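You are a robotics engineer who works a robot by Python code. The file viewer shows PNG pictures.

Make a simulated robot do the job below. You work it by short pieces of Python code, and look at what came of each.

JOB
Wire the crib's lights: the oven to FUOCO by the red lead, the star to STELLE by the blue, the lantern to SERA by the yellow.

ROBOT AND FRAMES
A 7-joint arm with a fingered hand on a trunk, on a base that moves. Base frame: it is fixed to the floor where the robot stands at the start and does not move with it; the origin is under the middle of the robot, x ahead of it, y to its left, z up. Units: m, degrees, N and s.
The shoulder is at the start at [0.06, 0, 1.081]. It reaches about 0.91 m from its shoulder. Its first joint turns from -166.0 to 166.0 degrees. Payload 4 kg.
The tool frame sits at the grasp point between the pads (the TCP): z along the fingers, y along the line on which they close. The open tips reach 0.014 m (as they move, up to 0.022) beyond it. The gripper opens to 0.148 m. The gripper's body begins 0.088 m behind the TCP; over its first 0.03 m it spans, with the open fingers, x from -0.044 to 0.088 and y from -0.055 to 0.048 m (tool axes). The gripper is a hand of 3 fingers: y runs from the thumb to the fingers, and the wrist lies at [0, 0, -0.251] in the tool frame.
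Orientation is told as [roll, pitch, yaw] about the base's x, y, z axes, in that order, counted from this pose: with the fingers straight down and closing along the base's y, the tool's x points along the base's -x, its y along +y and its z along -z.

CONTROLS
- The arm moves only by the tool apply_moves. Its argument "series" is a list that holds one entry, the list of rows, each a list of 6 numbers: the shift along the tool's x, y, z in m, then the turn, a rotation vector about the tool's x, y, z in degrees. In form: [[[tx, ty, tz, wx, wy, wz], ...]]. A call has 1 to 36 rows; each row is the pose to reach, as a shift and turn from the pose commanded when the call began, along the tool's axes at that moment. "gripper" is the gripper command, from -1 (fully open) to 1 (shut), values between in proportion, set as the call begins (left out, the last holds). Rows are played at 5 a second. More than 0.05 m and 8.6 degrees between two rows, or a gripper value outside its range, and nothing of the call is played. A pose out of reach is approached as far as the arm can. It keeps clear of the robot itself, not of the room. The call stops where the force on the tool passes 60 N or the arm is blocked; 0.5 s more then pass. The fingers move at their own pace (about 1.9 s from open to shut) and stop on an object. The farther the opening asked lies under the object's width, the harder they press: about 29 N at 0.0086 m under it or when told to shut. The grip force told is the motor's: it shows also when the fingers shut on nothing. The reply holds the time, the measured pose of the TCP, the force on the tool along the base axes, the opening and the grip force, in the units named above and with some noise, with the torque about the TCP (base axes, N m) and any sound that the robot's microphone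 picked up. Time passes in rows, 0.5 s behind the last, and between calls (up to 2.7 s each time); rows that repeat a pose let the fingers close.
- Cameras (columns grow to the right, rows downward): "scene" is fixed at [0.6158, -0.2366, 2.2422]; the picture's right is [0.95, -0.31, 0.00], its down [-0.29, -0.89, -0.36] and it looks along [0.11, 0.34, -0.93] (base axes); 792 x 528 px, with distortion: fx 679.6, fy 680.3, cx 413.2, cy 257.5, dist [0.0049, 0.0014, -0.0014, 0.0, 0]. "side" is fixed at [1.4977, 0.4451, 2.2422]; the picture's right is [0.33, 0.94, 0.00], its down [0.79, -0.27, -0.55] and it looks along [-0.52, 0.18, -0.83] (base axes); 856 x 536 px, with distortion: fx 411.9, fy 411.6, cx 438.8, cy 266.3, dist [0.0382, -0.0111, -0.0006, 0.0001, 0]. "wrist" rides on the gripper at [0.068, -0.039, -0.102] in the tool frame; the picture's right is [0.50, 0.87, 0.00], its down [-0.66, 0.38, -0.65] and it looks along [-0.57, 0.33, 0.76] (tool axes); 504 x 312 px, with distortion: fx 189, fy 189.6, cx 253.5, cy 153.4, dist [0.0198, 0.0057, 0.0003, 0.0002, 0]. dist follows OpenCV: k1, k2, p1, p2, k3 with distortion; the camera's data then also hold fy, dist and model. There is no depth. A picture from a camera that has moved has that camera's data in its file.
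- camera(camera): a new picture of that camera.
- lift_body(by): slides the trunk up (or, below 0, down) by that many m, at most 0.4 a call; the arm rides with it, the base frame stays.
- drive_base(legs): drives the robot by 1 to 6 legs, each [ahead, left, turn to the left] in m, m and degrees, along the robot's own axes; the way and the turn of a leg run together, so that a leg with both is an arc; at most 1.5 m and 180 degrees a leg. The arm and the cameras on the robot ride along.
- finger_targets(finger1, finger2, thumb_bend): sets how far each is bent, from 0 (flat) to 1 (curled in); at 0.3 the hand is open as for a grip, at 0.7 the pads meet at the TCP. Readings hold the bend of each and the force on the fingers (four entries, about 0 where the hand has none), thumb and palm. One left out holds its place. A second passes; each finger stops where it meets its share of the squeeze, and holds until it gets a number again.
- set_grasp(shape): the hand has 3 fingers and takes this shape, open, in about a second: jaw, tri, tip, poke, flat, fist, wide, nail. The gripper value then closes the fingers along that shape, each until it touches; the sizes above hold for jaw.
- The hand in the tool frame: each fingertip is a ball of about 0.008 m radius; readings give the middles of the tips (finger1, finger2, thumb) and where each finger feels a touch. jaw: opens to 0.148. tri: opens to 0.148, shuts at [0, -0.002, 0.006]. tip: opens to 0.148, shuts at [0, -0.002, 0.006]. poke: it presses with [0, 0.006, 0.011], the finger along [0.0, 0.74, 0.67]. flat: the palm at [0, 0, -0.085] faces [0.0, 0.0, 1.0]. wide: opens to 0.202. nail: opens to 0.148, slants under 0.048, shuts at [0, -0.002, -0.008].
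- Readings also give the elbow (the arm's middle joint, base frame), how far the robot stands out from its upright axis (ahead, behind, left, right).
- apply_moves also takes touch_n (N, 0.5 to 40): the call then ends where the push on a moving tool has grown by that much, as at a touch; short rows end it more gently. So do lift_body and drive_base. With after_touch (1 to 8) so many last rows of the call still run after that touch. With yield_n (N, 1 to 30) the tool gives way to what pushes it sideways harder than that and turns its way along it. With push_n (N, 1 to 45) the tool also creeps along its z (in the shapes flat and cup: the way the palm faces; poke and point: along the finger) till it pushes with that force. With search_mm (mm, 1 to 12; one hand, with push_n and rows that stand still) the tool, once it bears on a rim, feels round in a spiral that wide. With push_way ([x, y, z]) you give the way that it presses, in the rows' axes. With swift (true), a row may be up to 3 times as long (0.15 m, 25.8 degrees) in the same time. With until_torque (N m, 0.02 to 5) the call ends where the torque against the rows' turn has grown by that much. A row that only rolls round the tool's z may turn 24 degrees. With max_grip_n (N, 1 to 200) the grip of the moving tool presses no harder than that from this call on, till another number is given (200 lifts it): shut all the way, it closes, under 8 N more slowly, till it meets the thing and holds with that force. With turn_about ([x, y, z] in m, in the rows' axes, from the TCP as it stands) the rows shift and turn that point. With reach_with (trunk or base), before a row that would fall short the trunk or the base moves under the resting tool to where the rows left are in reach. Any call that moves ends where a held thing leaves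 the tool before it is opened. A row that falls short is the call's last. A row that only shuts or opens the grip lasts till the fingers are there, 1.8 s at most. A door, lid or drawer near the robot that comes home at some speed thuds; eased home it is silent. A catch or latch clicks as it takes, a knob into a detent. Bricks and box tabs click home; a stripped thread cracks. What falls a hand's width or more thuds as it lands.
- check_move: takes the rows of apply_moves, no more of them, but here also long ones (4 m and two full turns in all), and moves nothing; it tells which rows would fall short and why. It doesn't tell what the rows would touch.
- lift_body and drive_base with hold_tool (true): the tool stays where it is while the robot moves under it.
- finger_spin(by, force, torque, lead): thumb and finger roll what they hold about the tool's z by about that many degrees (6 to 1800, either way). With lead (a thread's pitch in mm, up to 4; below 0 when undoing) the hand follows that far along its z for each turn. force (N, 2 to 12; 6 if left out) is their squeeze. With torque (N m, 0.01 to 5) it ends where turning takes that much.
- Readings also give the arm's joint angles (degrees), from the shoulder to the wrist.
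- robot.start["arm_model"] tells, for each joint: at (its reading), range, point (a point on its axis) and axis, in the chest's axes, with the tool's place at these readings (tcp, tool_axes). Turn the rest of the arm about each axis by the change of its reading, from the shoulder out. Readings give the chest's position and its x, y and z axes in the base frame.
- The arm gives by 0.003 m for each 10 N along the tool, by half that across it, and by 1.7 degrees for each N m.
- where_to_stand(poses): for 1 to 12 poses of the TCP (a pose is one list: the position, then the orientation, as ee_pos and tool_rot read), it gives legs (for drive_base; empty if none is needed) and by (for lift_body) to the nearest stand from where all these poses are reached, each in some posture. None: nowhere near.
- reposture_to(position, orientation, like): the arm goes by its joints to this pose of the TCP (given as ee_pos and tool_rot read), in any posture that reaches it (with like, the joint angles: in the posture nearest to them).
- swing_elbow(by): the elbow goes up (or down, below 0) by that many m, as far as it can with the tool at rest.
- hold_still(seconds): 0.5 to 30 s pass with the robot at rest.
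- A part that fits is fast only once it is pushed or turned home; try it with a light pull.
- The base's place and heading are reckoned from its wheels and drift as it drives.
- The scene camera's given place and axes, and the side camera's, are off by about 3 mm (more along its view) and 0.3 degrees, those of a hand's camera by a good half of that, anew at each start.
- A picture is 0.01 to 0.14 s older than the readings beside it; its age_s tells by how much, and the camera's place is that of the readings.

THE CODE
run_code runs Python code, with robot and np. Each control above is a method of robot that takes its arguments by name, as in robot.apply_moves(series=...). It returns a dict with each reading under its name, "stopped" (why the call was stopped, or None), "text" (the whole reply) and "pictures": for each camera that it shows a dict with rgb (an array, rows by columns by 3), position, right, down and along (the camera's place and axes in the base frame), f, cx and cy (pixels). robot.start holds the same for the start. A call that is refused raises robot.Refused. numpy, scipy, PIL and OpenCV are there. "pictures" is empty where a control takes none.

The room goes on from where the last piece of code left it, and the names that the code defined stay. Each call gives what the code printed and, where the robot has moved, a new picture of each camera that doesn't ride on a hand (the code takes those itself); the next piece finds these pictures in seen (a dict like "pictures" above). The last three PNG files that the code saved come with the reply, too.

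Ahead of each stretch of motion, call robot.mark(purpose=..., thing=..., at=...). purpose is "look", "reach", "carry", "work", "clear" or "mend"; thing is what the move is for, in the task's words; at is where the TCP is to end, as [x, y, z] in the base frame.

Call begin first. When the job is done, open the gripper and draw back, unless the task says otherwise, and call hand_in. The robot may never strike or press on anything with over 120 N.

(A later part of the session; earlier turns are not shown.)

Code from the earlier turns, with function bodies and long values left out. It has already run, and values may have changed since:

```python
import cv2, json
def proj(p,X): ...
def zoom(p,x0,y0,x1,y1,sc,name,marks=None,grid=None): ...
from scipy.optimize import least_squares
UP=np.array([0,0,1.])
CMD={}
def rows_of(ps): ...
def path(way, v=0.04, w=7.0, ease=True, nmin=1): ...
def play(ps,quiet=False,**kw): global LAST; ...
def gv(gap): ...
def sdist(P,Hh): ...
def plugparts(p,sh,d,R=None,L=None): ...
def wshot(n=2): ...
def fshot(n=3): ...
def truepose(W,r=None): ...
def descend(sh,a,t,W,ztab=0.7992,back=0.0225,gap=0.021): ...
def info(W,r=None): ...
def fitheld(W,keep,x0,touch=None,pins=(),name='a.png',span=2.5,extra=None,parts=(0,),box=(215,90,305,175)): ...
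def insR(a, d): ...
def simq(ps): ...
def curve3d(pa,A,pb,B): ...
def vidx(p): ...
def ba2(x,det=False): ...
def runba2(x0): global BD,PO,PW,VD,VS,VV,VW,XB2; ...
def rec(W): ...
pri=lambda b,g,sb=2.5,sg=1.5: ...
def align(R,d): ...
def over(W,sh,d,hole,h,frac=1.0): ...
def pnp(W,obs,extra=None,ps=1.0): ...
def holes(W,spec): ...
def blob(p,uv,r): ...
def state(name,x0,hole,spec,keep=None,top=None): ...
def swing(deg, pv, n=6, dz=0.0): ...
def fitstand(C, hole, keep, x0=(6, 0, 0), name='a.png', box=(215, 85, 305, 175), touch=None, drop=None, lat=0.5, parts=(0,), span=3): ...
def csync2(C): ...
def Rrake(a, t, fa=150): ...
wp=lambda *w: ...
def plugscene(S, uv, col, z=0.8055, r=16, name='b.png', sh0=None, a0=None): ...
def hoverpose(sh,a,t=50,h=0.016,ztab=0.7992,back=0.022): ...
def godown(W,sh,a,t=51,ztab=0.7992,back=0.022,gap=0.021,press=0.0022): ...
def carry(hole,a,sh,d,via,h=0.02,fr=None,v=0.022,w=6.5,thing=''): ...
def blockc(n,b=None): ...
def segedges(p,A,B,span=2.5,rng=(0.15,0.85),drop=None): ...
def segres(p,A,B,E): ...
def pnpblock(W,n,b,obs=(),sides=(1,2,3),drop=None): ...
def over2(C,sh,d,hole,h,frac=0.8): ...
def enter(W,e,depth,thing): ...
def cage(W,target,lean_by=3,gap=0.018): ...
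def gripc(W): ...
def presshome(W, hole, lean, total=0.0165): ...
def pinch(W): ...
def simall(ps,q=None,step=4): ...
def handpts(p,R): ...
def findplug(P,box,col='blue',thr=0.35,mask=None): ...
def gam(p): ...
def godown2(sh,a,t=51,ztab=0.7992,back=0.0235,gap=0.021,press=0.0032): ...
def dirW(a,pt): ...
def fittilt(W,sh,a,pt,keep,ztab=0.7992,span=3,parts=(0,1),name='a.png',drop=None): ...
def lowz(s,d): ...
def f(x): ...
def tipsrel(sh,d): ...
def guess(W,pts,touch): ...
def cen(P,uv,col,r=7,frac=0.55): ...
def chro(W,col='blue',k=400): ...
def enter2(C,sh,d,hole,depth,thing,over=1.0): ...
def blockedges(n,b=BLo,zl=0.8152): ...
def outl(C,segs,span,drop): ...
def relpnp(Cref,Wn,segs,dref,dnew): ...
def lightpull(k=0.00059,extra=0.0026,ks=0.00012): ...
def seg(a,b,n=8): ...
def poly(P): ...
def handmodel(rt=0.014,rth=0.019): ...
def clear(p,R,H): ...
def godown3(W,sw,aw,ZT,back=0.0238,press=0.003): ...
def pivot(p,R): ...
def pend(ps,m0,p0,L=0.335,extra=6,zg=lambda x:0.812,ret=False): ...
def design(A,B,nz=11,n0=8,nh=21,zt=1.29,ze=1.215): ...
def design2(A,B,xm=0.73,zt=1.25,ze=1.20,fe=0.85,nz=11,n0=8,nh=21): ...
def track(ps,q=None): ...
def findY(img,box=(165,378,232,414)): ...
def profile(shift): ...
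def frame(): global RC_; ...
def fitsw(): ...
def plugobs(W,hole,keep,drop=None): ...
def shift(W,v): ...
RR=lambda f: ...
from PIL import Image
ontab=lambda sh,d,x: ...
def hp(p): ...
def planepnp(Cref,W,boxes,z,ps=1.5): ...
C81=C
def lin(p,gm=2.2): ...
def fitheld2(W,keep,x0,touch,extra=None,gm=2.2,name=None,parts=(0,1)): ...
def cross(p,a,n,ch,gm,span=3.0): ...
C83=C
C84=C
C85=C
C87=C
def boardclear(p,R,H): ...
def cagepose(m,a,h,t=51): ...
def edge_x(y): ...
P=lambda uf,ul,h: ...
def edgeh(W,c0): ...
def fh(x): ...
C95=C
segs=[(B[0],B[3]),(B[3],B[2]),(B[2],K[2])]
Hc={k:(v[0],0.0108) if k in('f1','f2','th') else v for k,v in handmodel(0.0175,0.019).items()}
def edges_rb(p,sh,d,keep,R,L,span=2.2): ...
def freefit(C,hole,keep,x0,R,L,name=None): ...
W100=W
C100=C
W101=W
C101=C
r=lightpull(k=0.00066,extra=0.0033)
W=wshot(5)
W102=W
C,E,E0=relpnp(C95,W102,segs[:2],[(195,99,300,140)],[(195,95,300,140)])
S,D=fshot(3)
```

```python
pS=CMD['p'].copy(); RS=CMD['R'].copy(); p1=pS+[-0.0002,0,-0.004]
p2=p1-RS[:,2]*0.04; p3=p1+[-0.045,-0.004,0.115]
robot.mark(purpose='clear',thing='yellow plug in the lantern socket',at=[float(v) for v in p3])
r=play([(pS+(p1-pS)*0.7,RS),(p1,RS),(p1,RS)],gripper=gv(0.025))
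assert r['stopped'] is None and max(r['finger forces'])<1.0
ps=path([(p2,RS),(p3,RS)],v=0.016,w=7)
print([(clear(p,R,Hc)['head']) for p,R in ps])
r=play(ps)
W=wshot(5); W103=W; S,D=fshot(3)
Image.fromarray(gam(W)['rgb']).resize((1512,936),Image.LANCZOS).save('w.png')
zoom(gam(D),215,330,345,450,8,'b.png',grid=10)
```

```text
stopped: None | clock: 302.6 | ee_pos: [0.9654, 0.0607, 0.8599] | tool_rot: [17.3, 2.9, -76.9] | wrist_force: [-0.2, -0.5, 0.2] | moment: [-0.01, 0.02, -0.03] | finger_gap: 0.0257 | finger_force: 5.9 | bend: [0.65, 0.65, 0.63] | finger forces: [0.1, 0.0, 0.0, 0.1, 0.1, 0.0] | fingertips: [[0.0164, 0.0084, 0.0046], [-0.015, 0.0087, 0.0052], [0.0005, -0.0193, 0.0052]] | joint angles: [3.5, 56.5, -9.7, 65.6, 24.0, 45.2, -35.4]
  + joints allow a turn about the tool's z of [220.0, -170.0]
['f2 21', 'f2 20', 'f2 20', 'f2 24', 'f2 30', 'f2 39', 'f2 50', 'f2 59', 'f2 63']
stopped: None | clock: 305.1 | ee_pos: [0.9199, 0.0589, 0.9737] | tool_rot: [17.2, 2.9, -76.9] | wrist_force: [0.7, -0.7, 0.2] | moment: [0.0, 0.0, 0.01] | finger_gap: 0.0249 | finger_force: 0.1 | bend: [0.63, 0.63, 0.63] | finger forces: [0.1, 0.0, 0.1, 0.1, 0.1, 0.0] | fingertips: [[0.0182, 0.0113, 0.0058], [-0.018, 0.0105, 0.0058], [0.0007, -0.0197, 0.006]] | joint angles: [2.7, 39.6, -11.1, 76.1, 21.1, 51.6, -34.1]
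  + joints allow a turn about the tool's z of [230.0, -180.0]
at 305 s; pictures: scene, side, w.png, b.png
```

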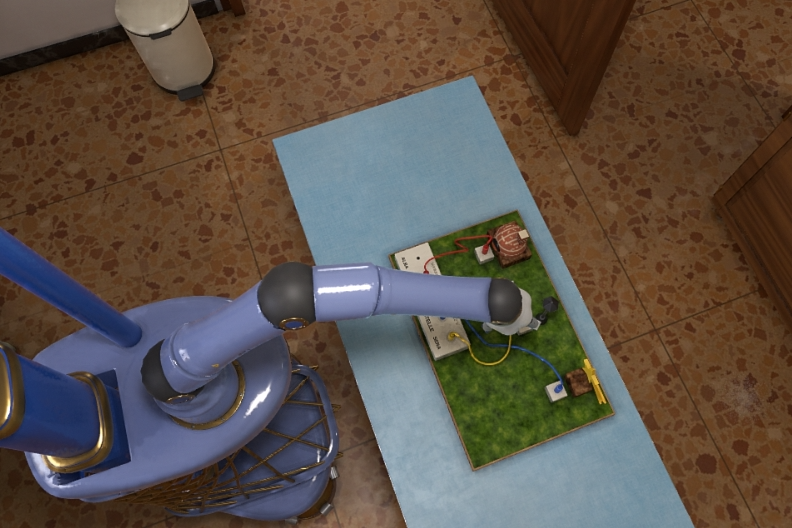

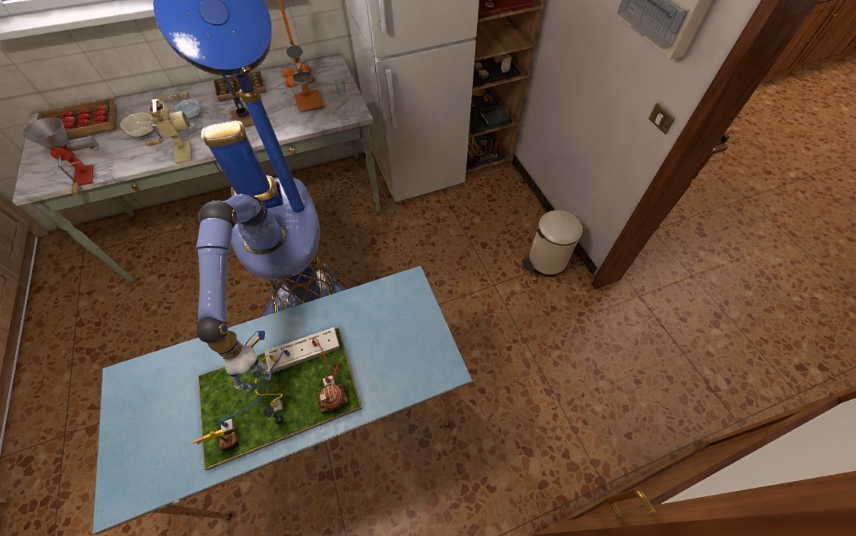

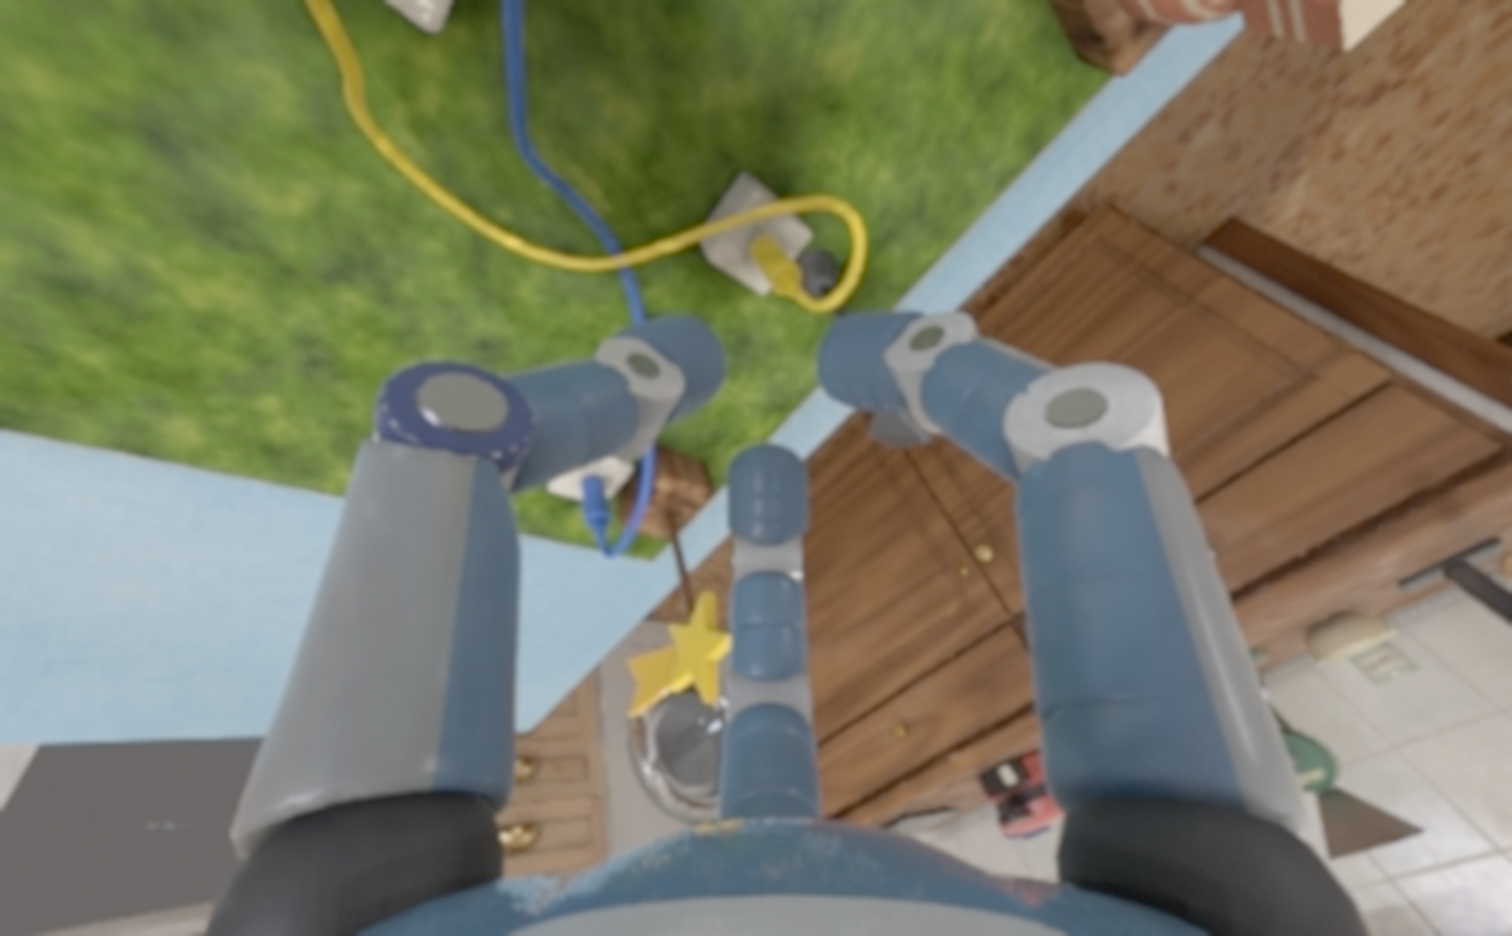

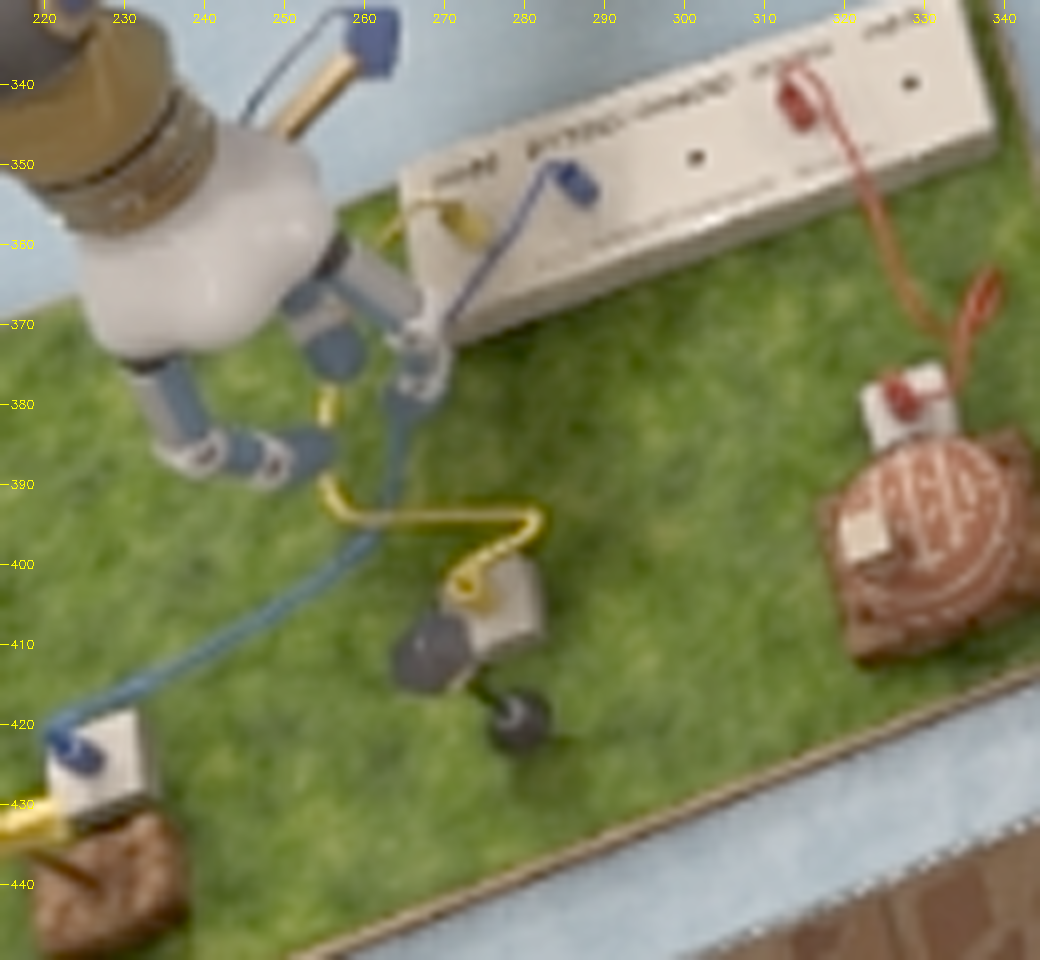

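```python
pe=np.array([0.665,0.13,1.02]); ps=path([(np.array([0.85,0.075,1.005]),CMD['R']),(pe,CMD['R'])],v=0.028,w=7)
txt=robot.check_move(series=[rows_of(ps)])['text']; print(len(ps),txt); assert 'every row is in reach' in txt
robot.mark(purpose='clear',thing='the crib',at=[float(v) for v in pe])
r=play(ps,gripper=-1)
W=wshot(6); W104=W; S,D=fshot(6); S104,D104=S,D
Image.fromarray(gam(W)['rgb']).resize((1512,936),Image.LANCZOS).save('w.png')
zoom(S,380,200,625,480,4,'a.png')
zoom(D,185,315,375,475,6,'b.png')
```

```text
12 every row is in reach
fingertips at the last pose, as now bent (base frame): [[0.673, 0.151, 1.019], [0.68, 0.116, 1.017], [0.648, 0.128, 1.009]]
stopped: None | clock: 307.8 | ee_pos: [0.6646, 0.13, 1.0208] | tool_rot: [17.3, 2.9, -76.9] | wrist_force: [-0.6, 0.4, -0.9] | moment: [-0.01, -0.01, -0.02] | finger_gap: 0.1476 | finger_force: 0.1 | bend: [0.3, 0.3, 0.3] | finger forces: [0.0, 0.0, 0.0, 0.1, 0.0, 0.0] | fingertips: [[0.0702, 0.041, 0.0058], [-0.0709, 0.0411, 0.0055], [-0.0001, -0.0826, 0.0061]] | joint angles: [-8.7, -5.9, -11.8, 131.5, 10.0, 38.7, -22.7]
  + joints allow a turn about the tool's z of [200.0, -150.0]
at 308 s; pictures: scene, side, w.png, a.png, b.png
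```

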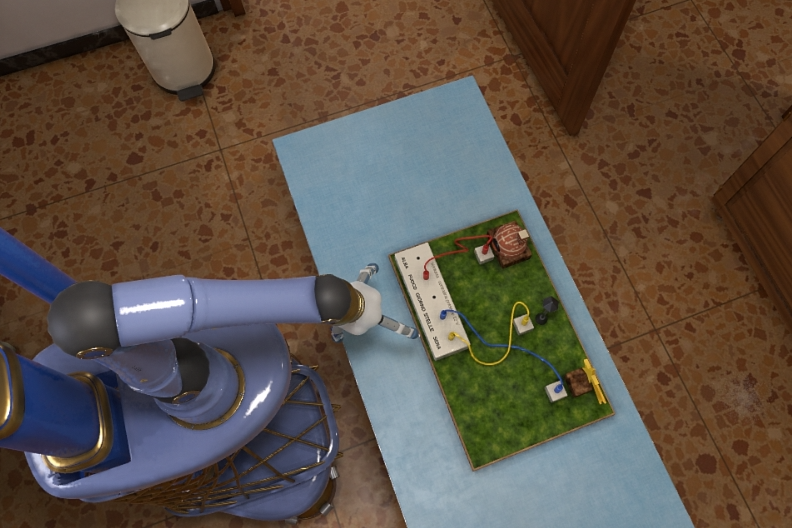

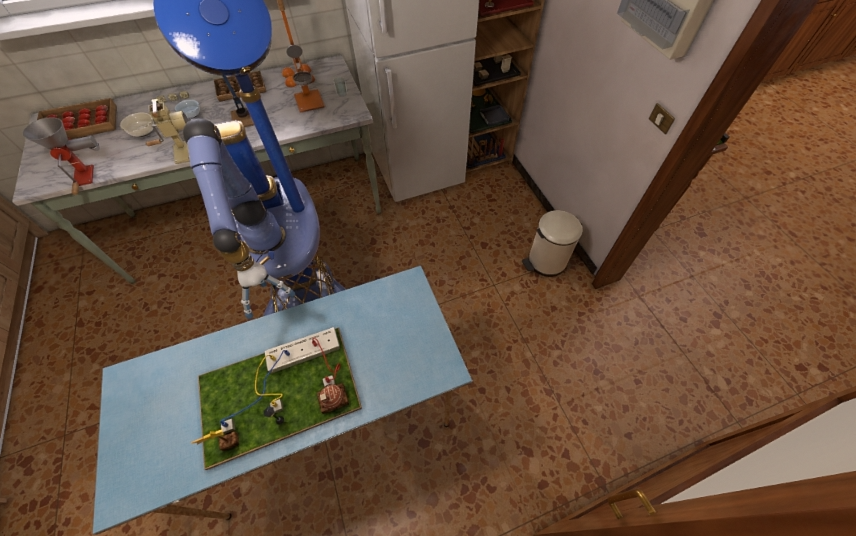

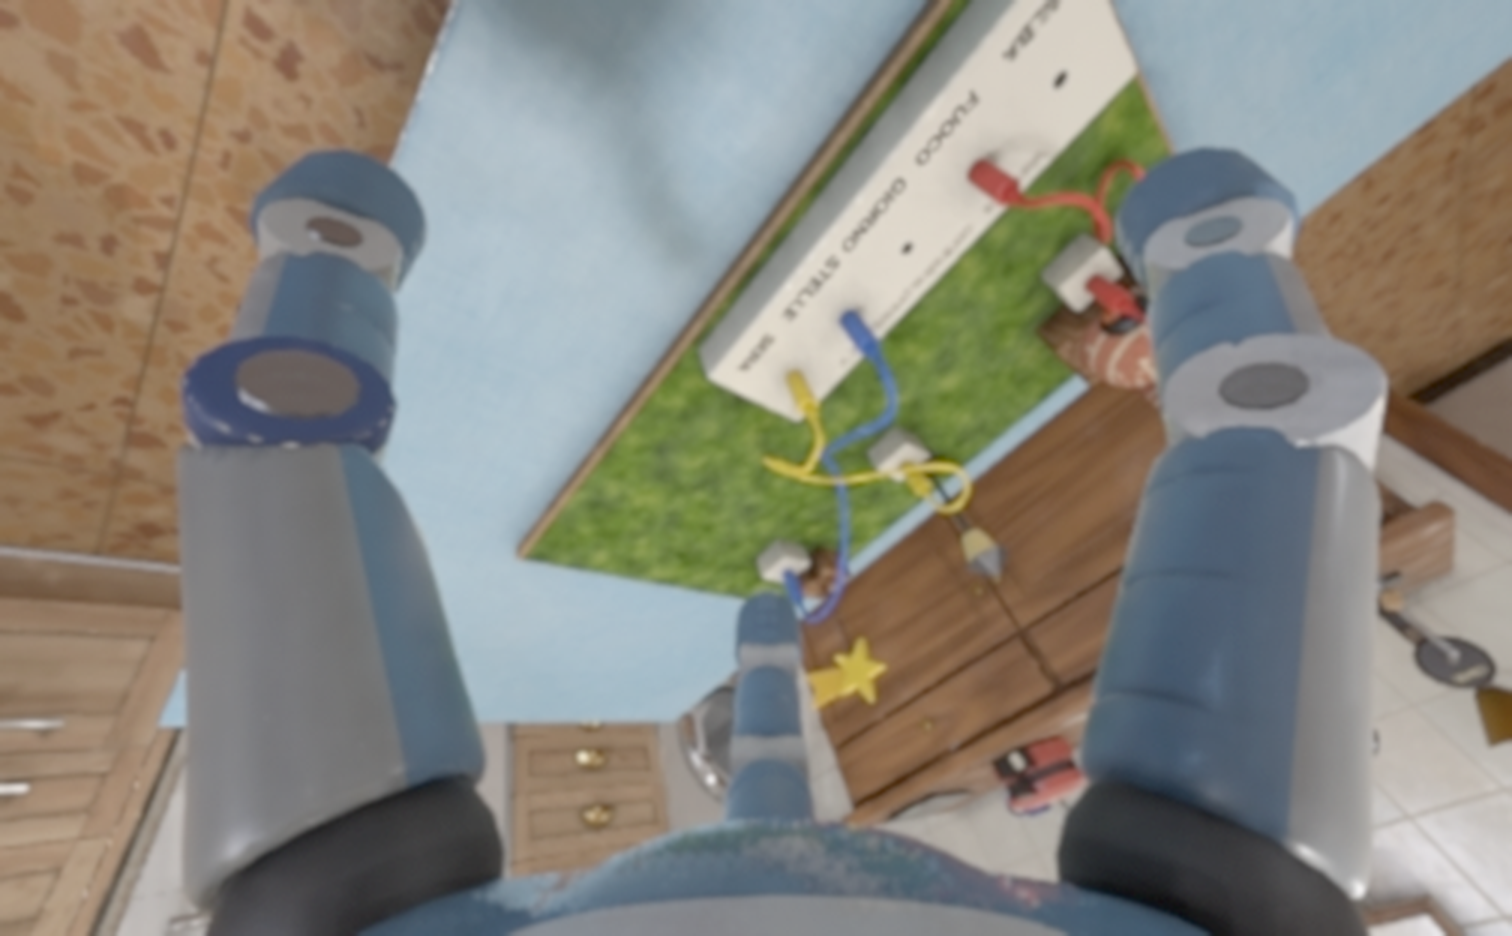

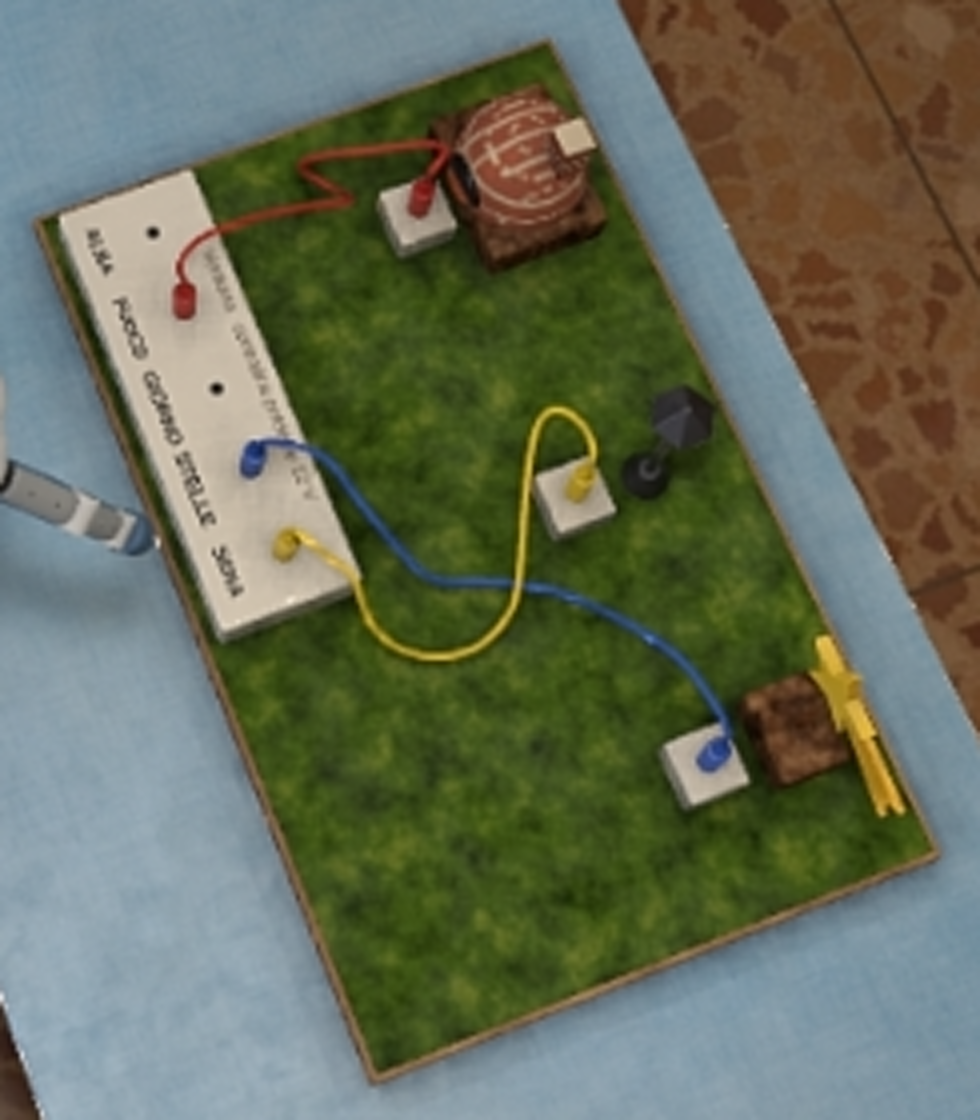

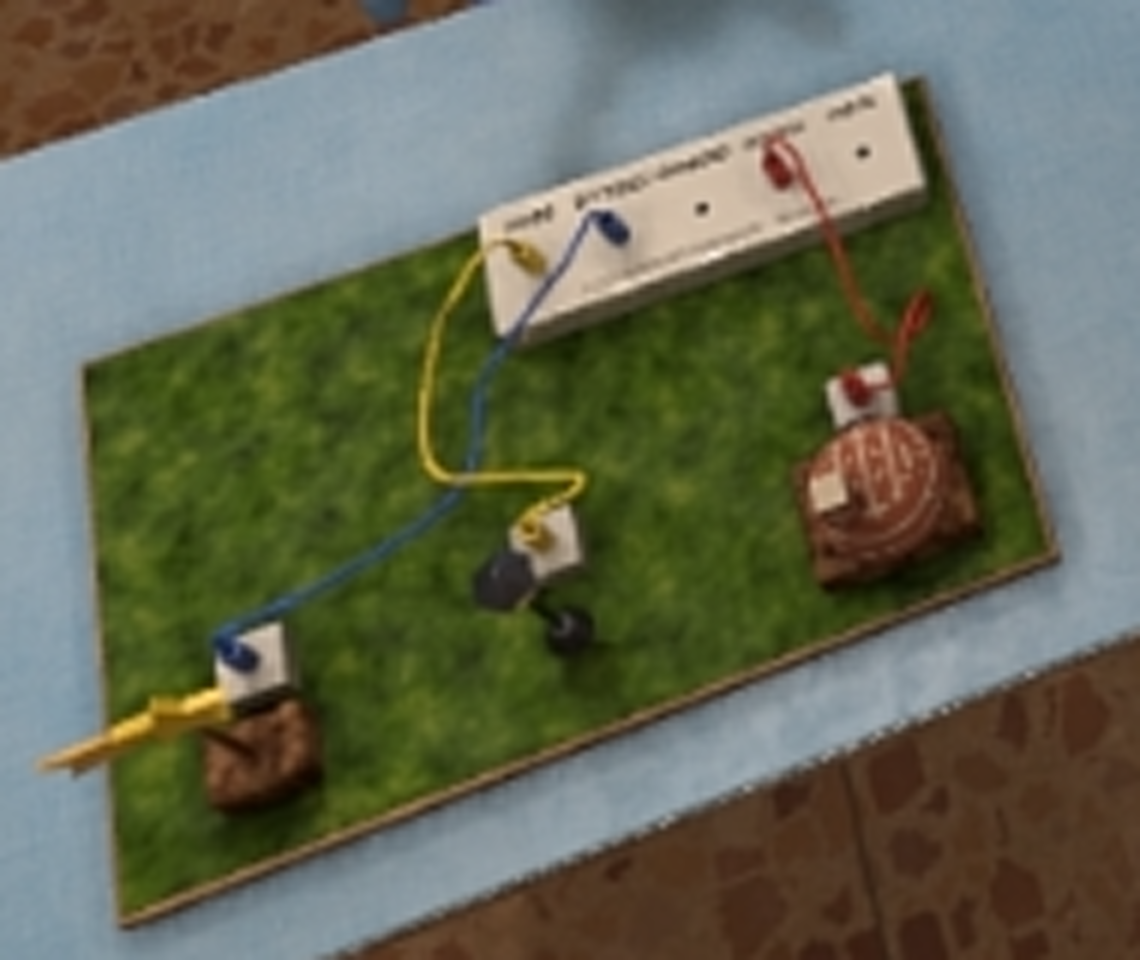

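```python
W=W104
C=pnp(W,[(n,blob(W,proj(W,PO[n])[0],6),0.25) for n in ('ALBA','GIORNO')],ps=1.5)
tiles=[]
for n,Cx in [('FUOCO',C),('STELLE',C),('SERA',C),('oven',C),('star',W103),('lantern',W103)]:
    u=proj(Cx,PO[n])[0]; print(n,end=' ')
    try:
        s_,d_,x_=fitstand(Cx,n,[(u[0]-25,u[1]-25,u[0]+25,u[1]+25)],x0=(2,0,0),name=None,parts=(0,),box=(int(u[0])-15,int(u[1])-12,int(u[0])+25,int(u[1])+28),span=1.8,lat=0.8)
    except Exception as e: print('no fit',e)
    hs=plugparts(Cx,PO[n]+[0,0,0.002],-UP); x0,y0=int(u[0])-14,int(u[1])-12
    t=zoom(gam(Cx),x0,y0,x0+40,y0+40,10,None)
    for h in hs[:2]: cv2.polylines(t,[np.round((h-[x0,y0]+.5)*10).astype(np.int32)],True,(0,255,0),1)
    cv2.putText(t,n,(5,20),0,.6,(255,255,255),2); tiles.append(t)
Image.fromarray(np.vstack([np.hstack(tiles[:3]),np.hstack(tiles[3:])])).save('a.png')
s0_=robot.start['pictures']['scene']['rgb']; d0_=robot.start['pictures']['side']['rgb']
Image.fromarray(np.vstack([np.hstack([s0_,S104['rgb']]),np.hstack([d0_[:,:792],D104['rgb'][:,:792]])])).save('b.png')
```

```text
pnp [ 0.27 -0.33  0.74 -0.01 -0.02 -0.  ] sd [0.84 0.62 0.93] cost 0.3
FUOCO standing: gap mm, lean x,y deg, side [ 0.5 -3.3 -0.3  0.4  0.1] sd [1.6 3.3 1.1 0.9 0.3] cost 2.9 35
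STELLE standing: gap mm, lean x,y deg, side [3.6 0.3 1.2 0.3 0.1] sd [1.7 5.6 1.5 0.9 0.4] cost 3.4 30
SERA standing: gap mm, lean x,y deg, side [ 3.3  0.1 -1.1  0.  -0. ] sd [1.6 5.  2.5 0.7 0.5] cost 1.4 26
oven standing: gap mm, lean x,y deg, side [ 1.5 -2.   0.1 -0.1  0.1] sd [1.3 5.6 1.4 0.8 0.4] cost 5.3 30
star standing: gap mm, lean x,y deg, side [ 0.5 -0.1  1.8  1.2  0.6] sd [1.6 2.7 3.6 0.8 1. ] cost 5.9 33
lantern standing: gap mm, lean x,y deg, side [ 2.7 -8.2 -6.9  1.3  2.1] sd [4.8 2.6 1.7 1.7 1.2] cost 9.9 20
at 308 s; pictures: a.png, b.png
```

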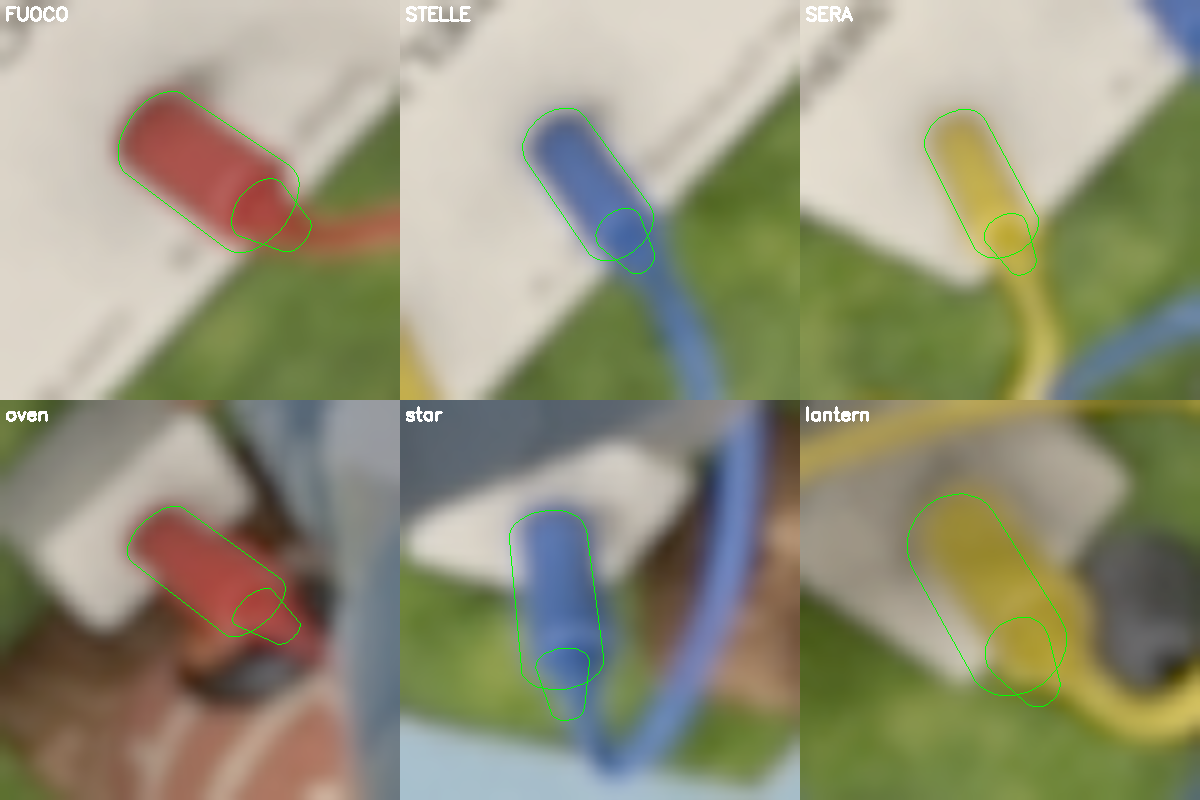

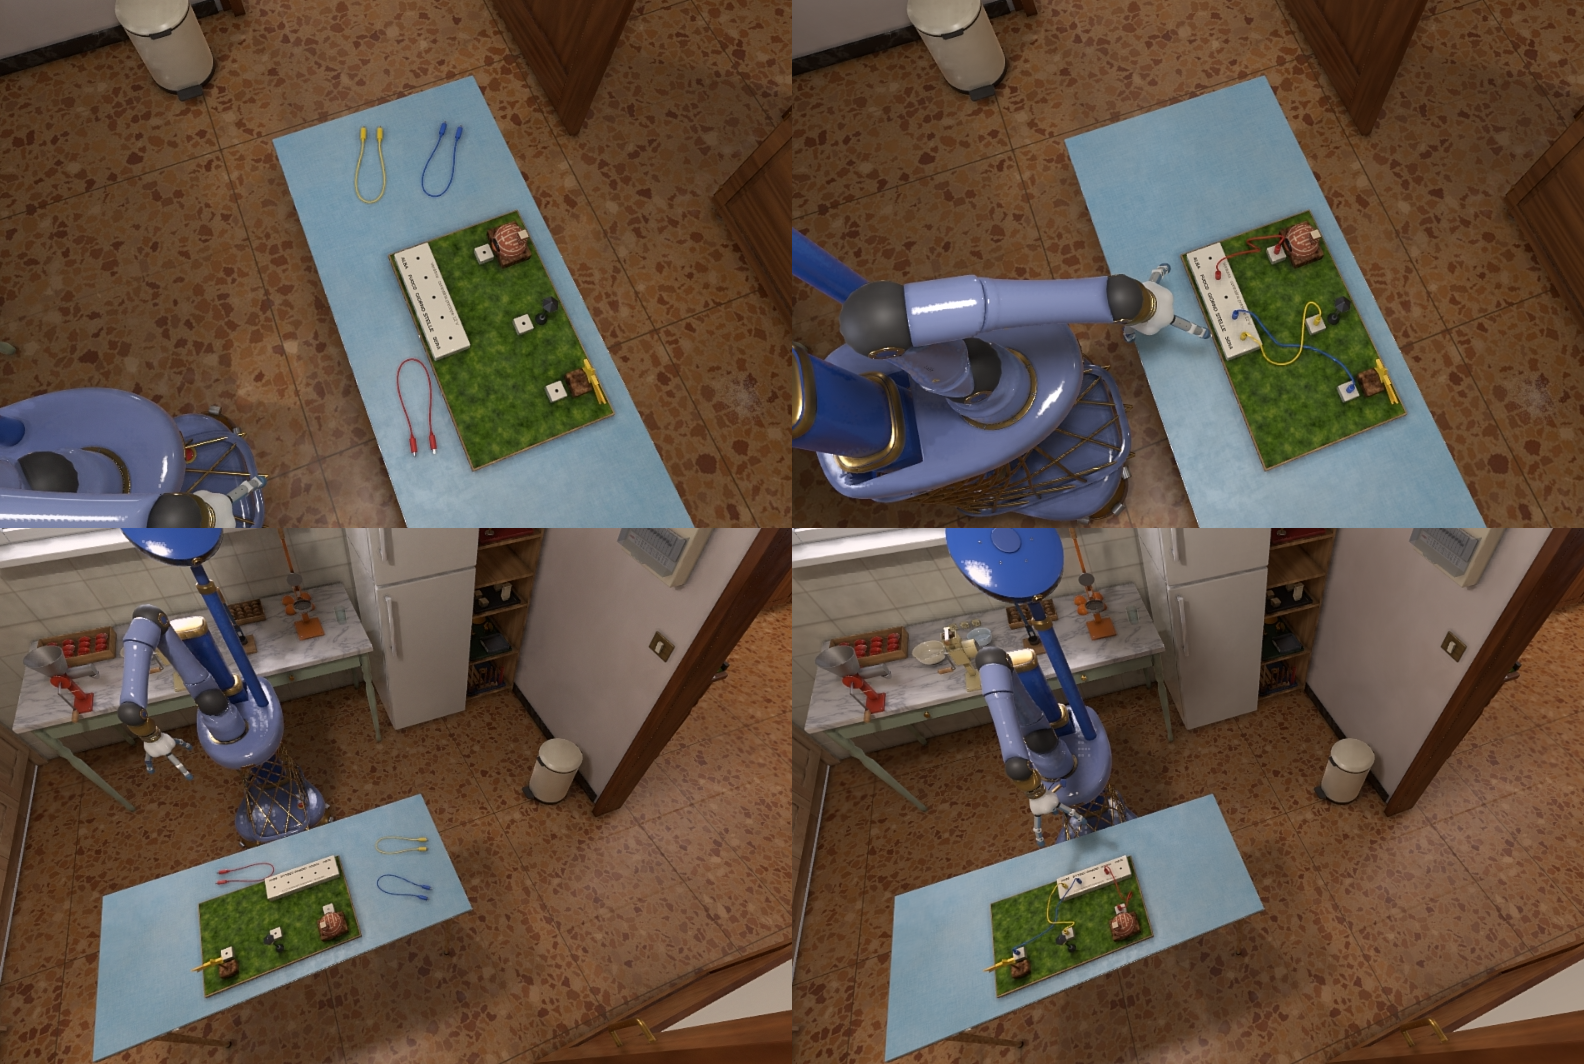

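```python
def seat(C,n,ch,dropf=None):
    x=np.array([2.,0,0,0,0,0])
    def pd(x):
        d=np.array([-np.radians(x[1]),-np.radians(x[2]),-1]); d/=np.linalg.norm(d); return PO[n]+[x[3]/1000,x[4]/1000,0]-d*x[0]/1000,d
    for it in range(4):
        hs=plugparts(C,*pd(x)); Q=np.vstack([hs[0],hs[0][:1]]); s=np.r_[0,np.cumsum(np.linalg.norm(np.diff(Q,axis=0),axis=1))]; t=np.arange(0,s[-1],.7)
        at=lambda t:np.column_stack([np.interp(t%s[-1],s,Q[:,0]),np.interp(t%s[-1],s,Q[:,1])]); P=at(t); Tn=at(t+.7)-at(t-.7); N=np.column_stack([Tn[:,1],-Tn[:,0]]); N/=np.linalg.norm(N,axis=1)[:,None]
        ok=sdist(P,hs[1])>1.6; E=[]
        for a,nn in zip(P[ok],N[ok]):
            o=cross(C,a,nn,ch,1,span=2.4)
            if o is not None: E.append(a+o*nn)
        E=np.array(E)
        r=least_squares(lambda x:np.r_[(sdist(E,plugparts(C,*pd(x))[0])-x[5])/0.15/np.sqrt(len(E)/12),x[3]/.4,x[4]/.4,x[1]/3,x[2]/3,x[5]/.4],x,loss='soft_l1'); x=r.x
    sd=np.sqrt(np.diag(np.linalg.inv(r.jac.T@r.jac))); print(n,'gap,lean,side,edge bias',x.round(1),'sd gap',sd[0].round(1),len(E))
seat(C,'FUOCO',(1,-1,0)); seat(C,'STELLE',(-1,0,1)); seat(C,'SERA',(1,0,-1)); seat(C,'oven',(1,-1,0))
print('earlier, close up:')
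for Cx in (C81,C83,C87): seat(Cx,'STELLE',(-1,0,1))
print('SERA before it was pressed home:'); seat(C84,'SERA',(1,0,-1))
```

```text
FUOCO gap,lean,side,edge bias [ 1.8 -2.2 -0.9 -0.   0.2 -0.4] sd gap 0.7 57
STELLE gap,lean,side,edge bias [ 3.7 -0.4  0.9  0.   0.1 -0.3] sd gap 0.7 42
SERA gap,lean,side,edge bias [ 3.4 -1.8 -0.6  0.   0.  -0.4] sd gap 0.7 39
oven gap,lean,side,edge bias [ 3.3 -2.6  0.3  0.  -0.  -0. ] sd gap 0.7 43
earlier, close up:
STELLE gap,lean,side,edge bias [ 3.  -0.9 -1.4 -0.2 -0.6 -0.1] sd gap 0.5 170
STELLE gap,lean,side,edge bias [ 3.  -1.4 -1.6 -0.1 -0.5 -0.1] sd gap 0.8 147
STELLE gap,lean,side,edge bias [ 3.5  0.2 -0.2  0.  -0.2 -0.1] sd gap 0.7 159
SERA before it was pressed home:
SERA gap,lean,side,edge bias [ 7.  -2.   1.4  0.7  0.1 -0.3] sd gap 0.8 123
at 308 s; pictures: none, as the robot has not moved
```

Request:
hand_in()

```text
Handed in.
```

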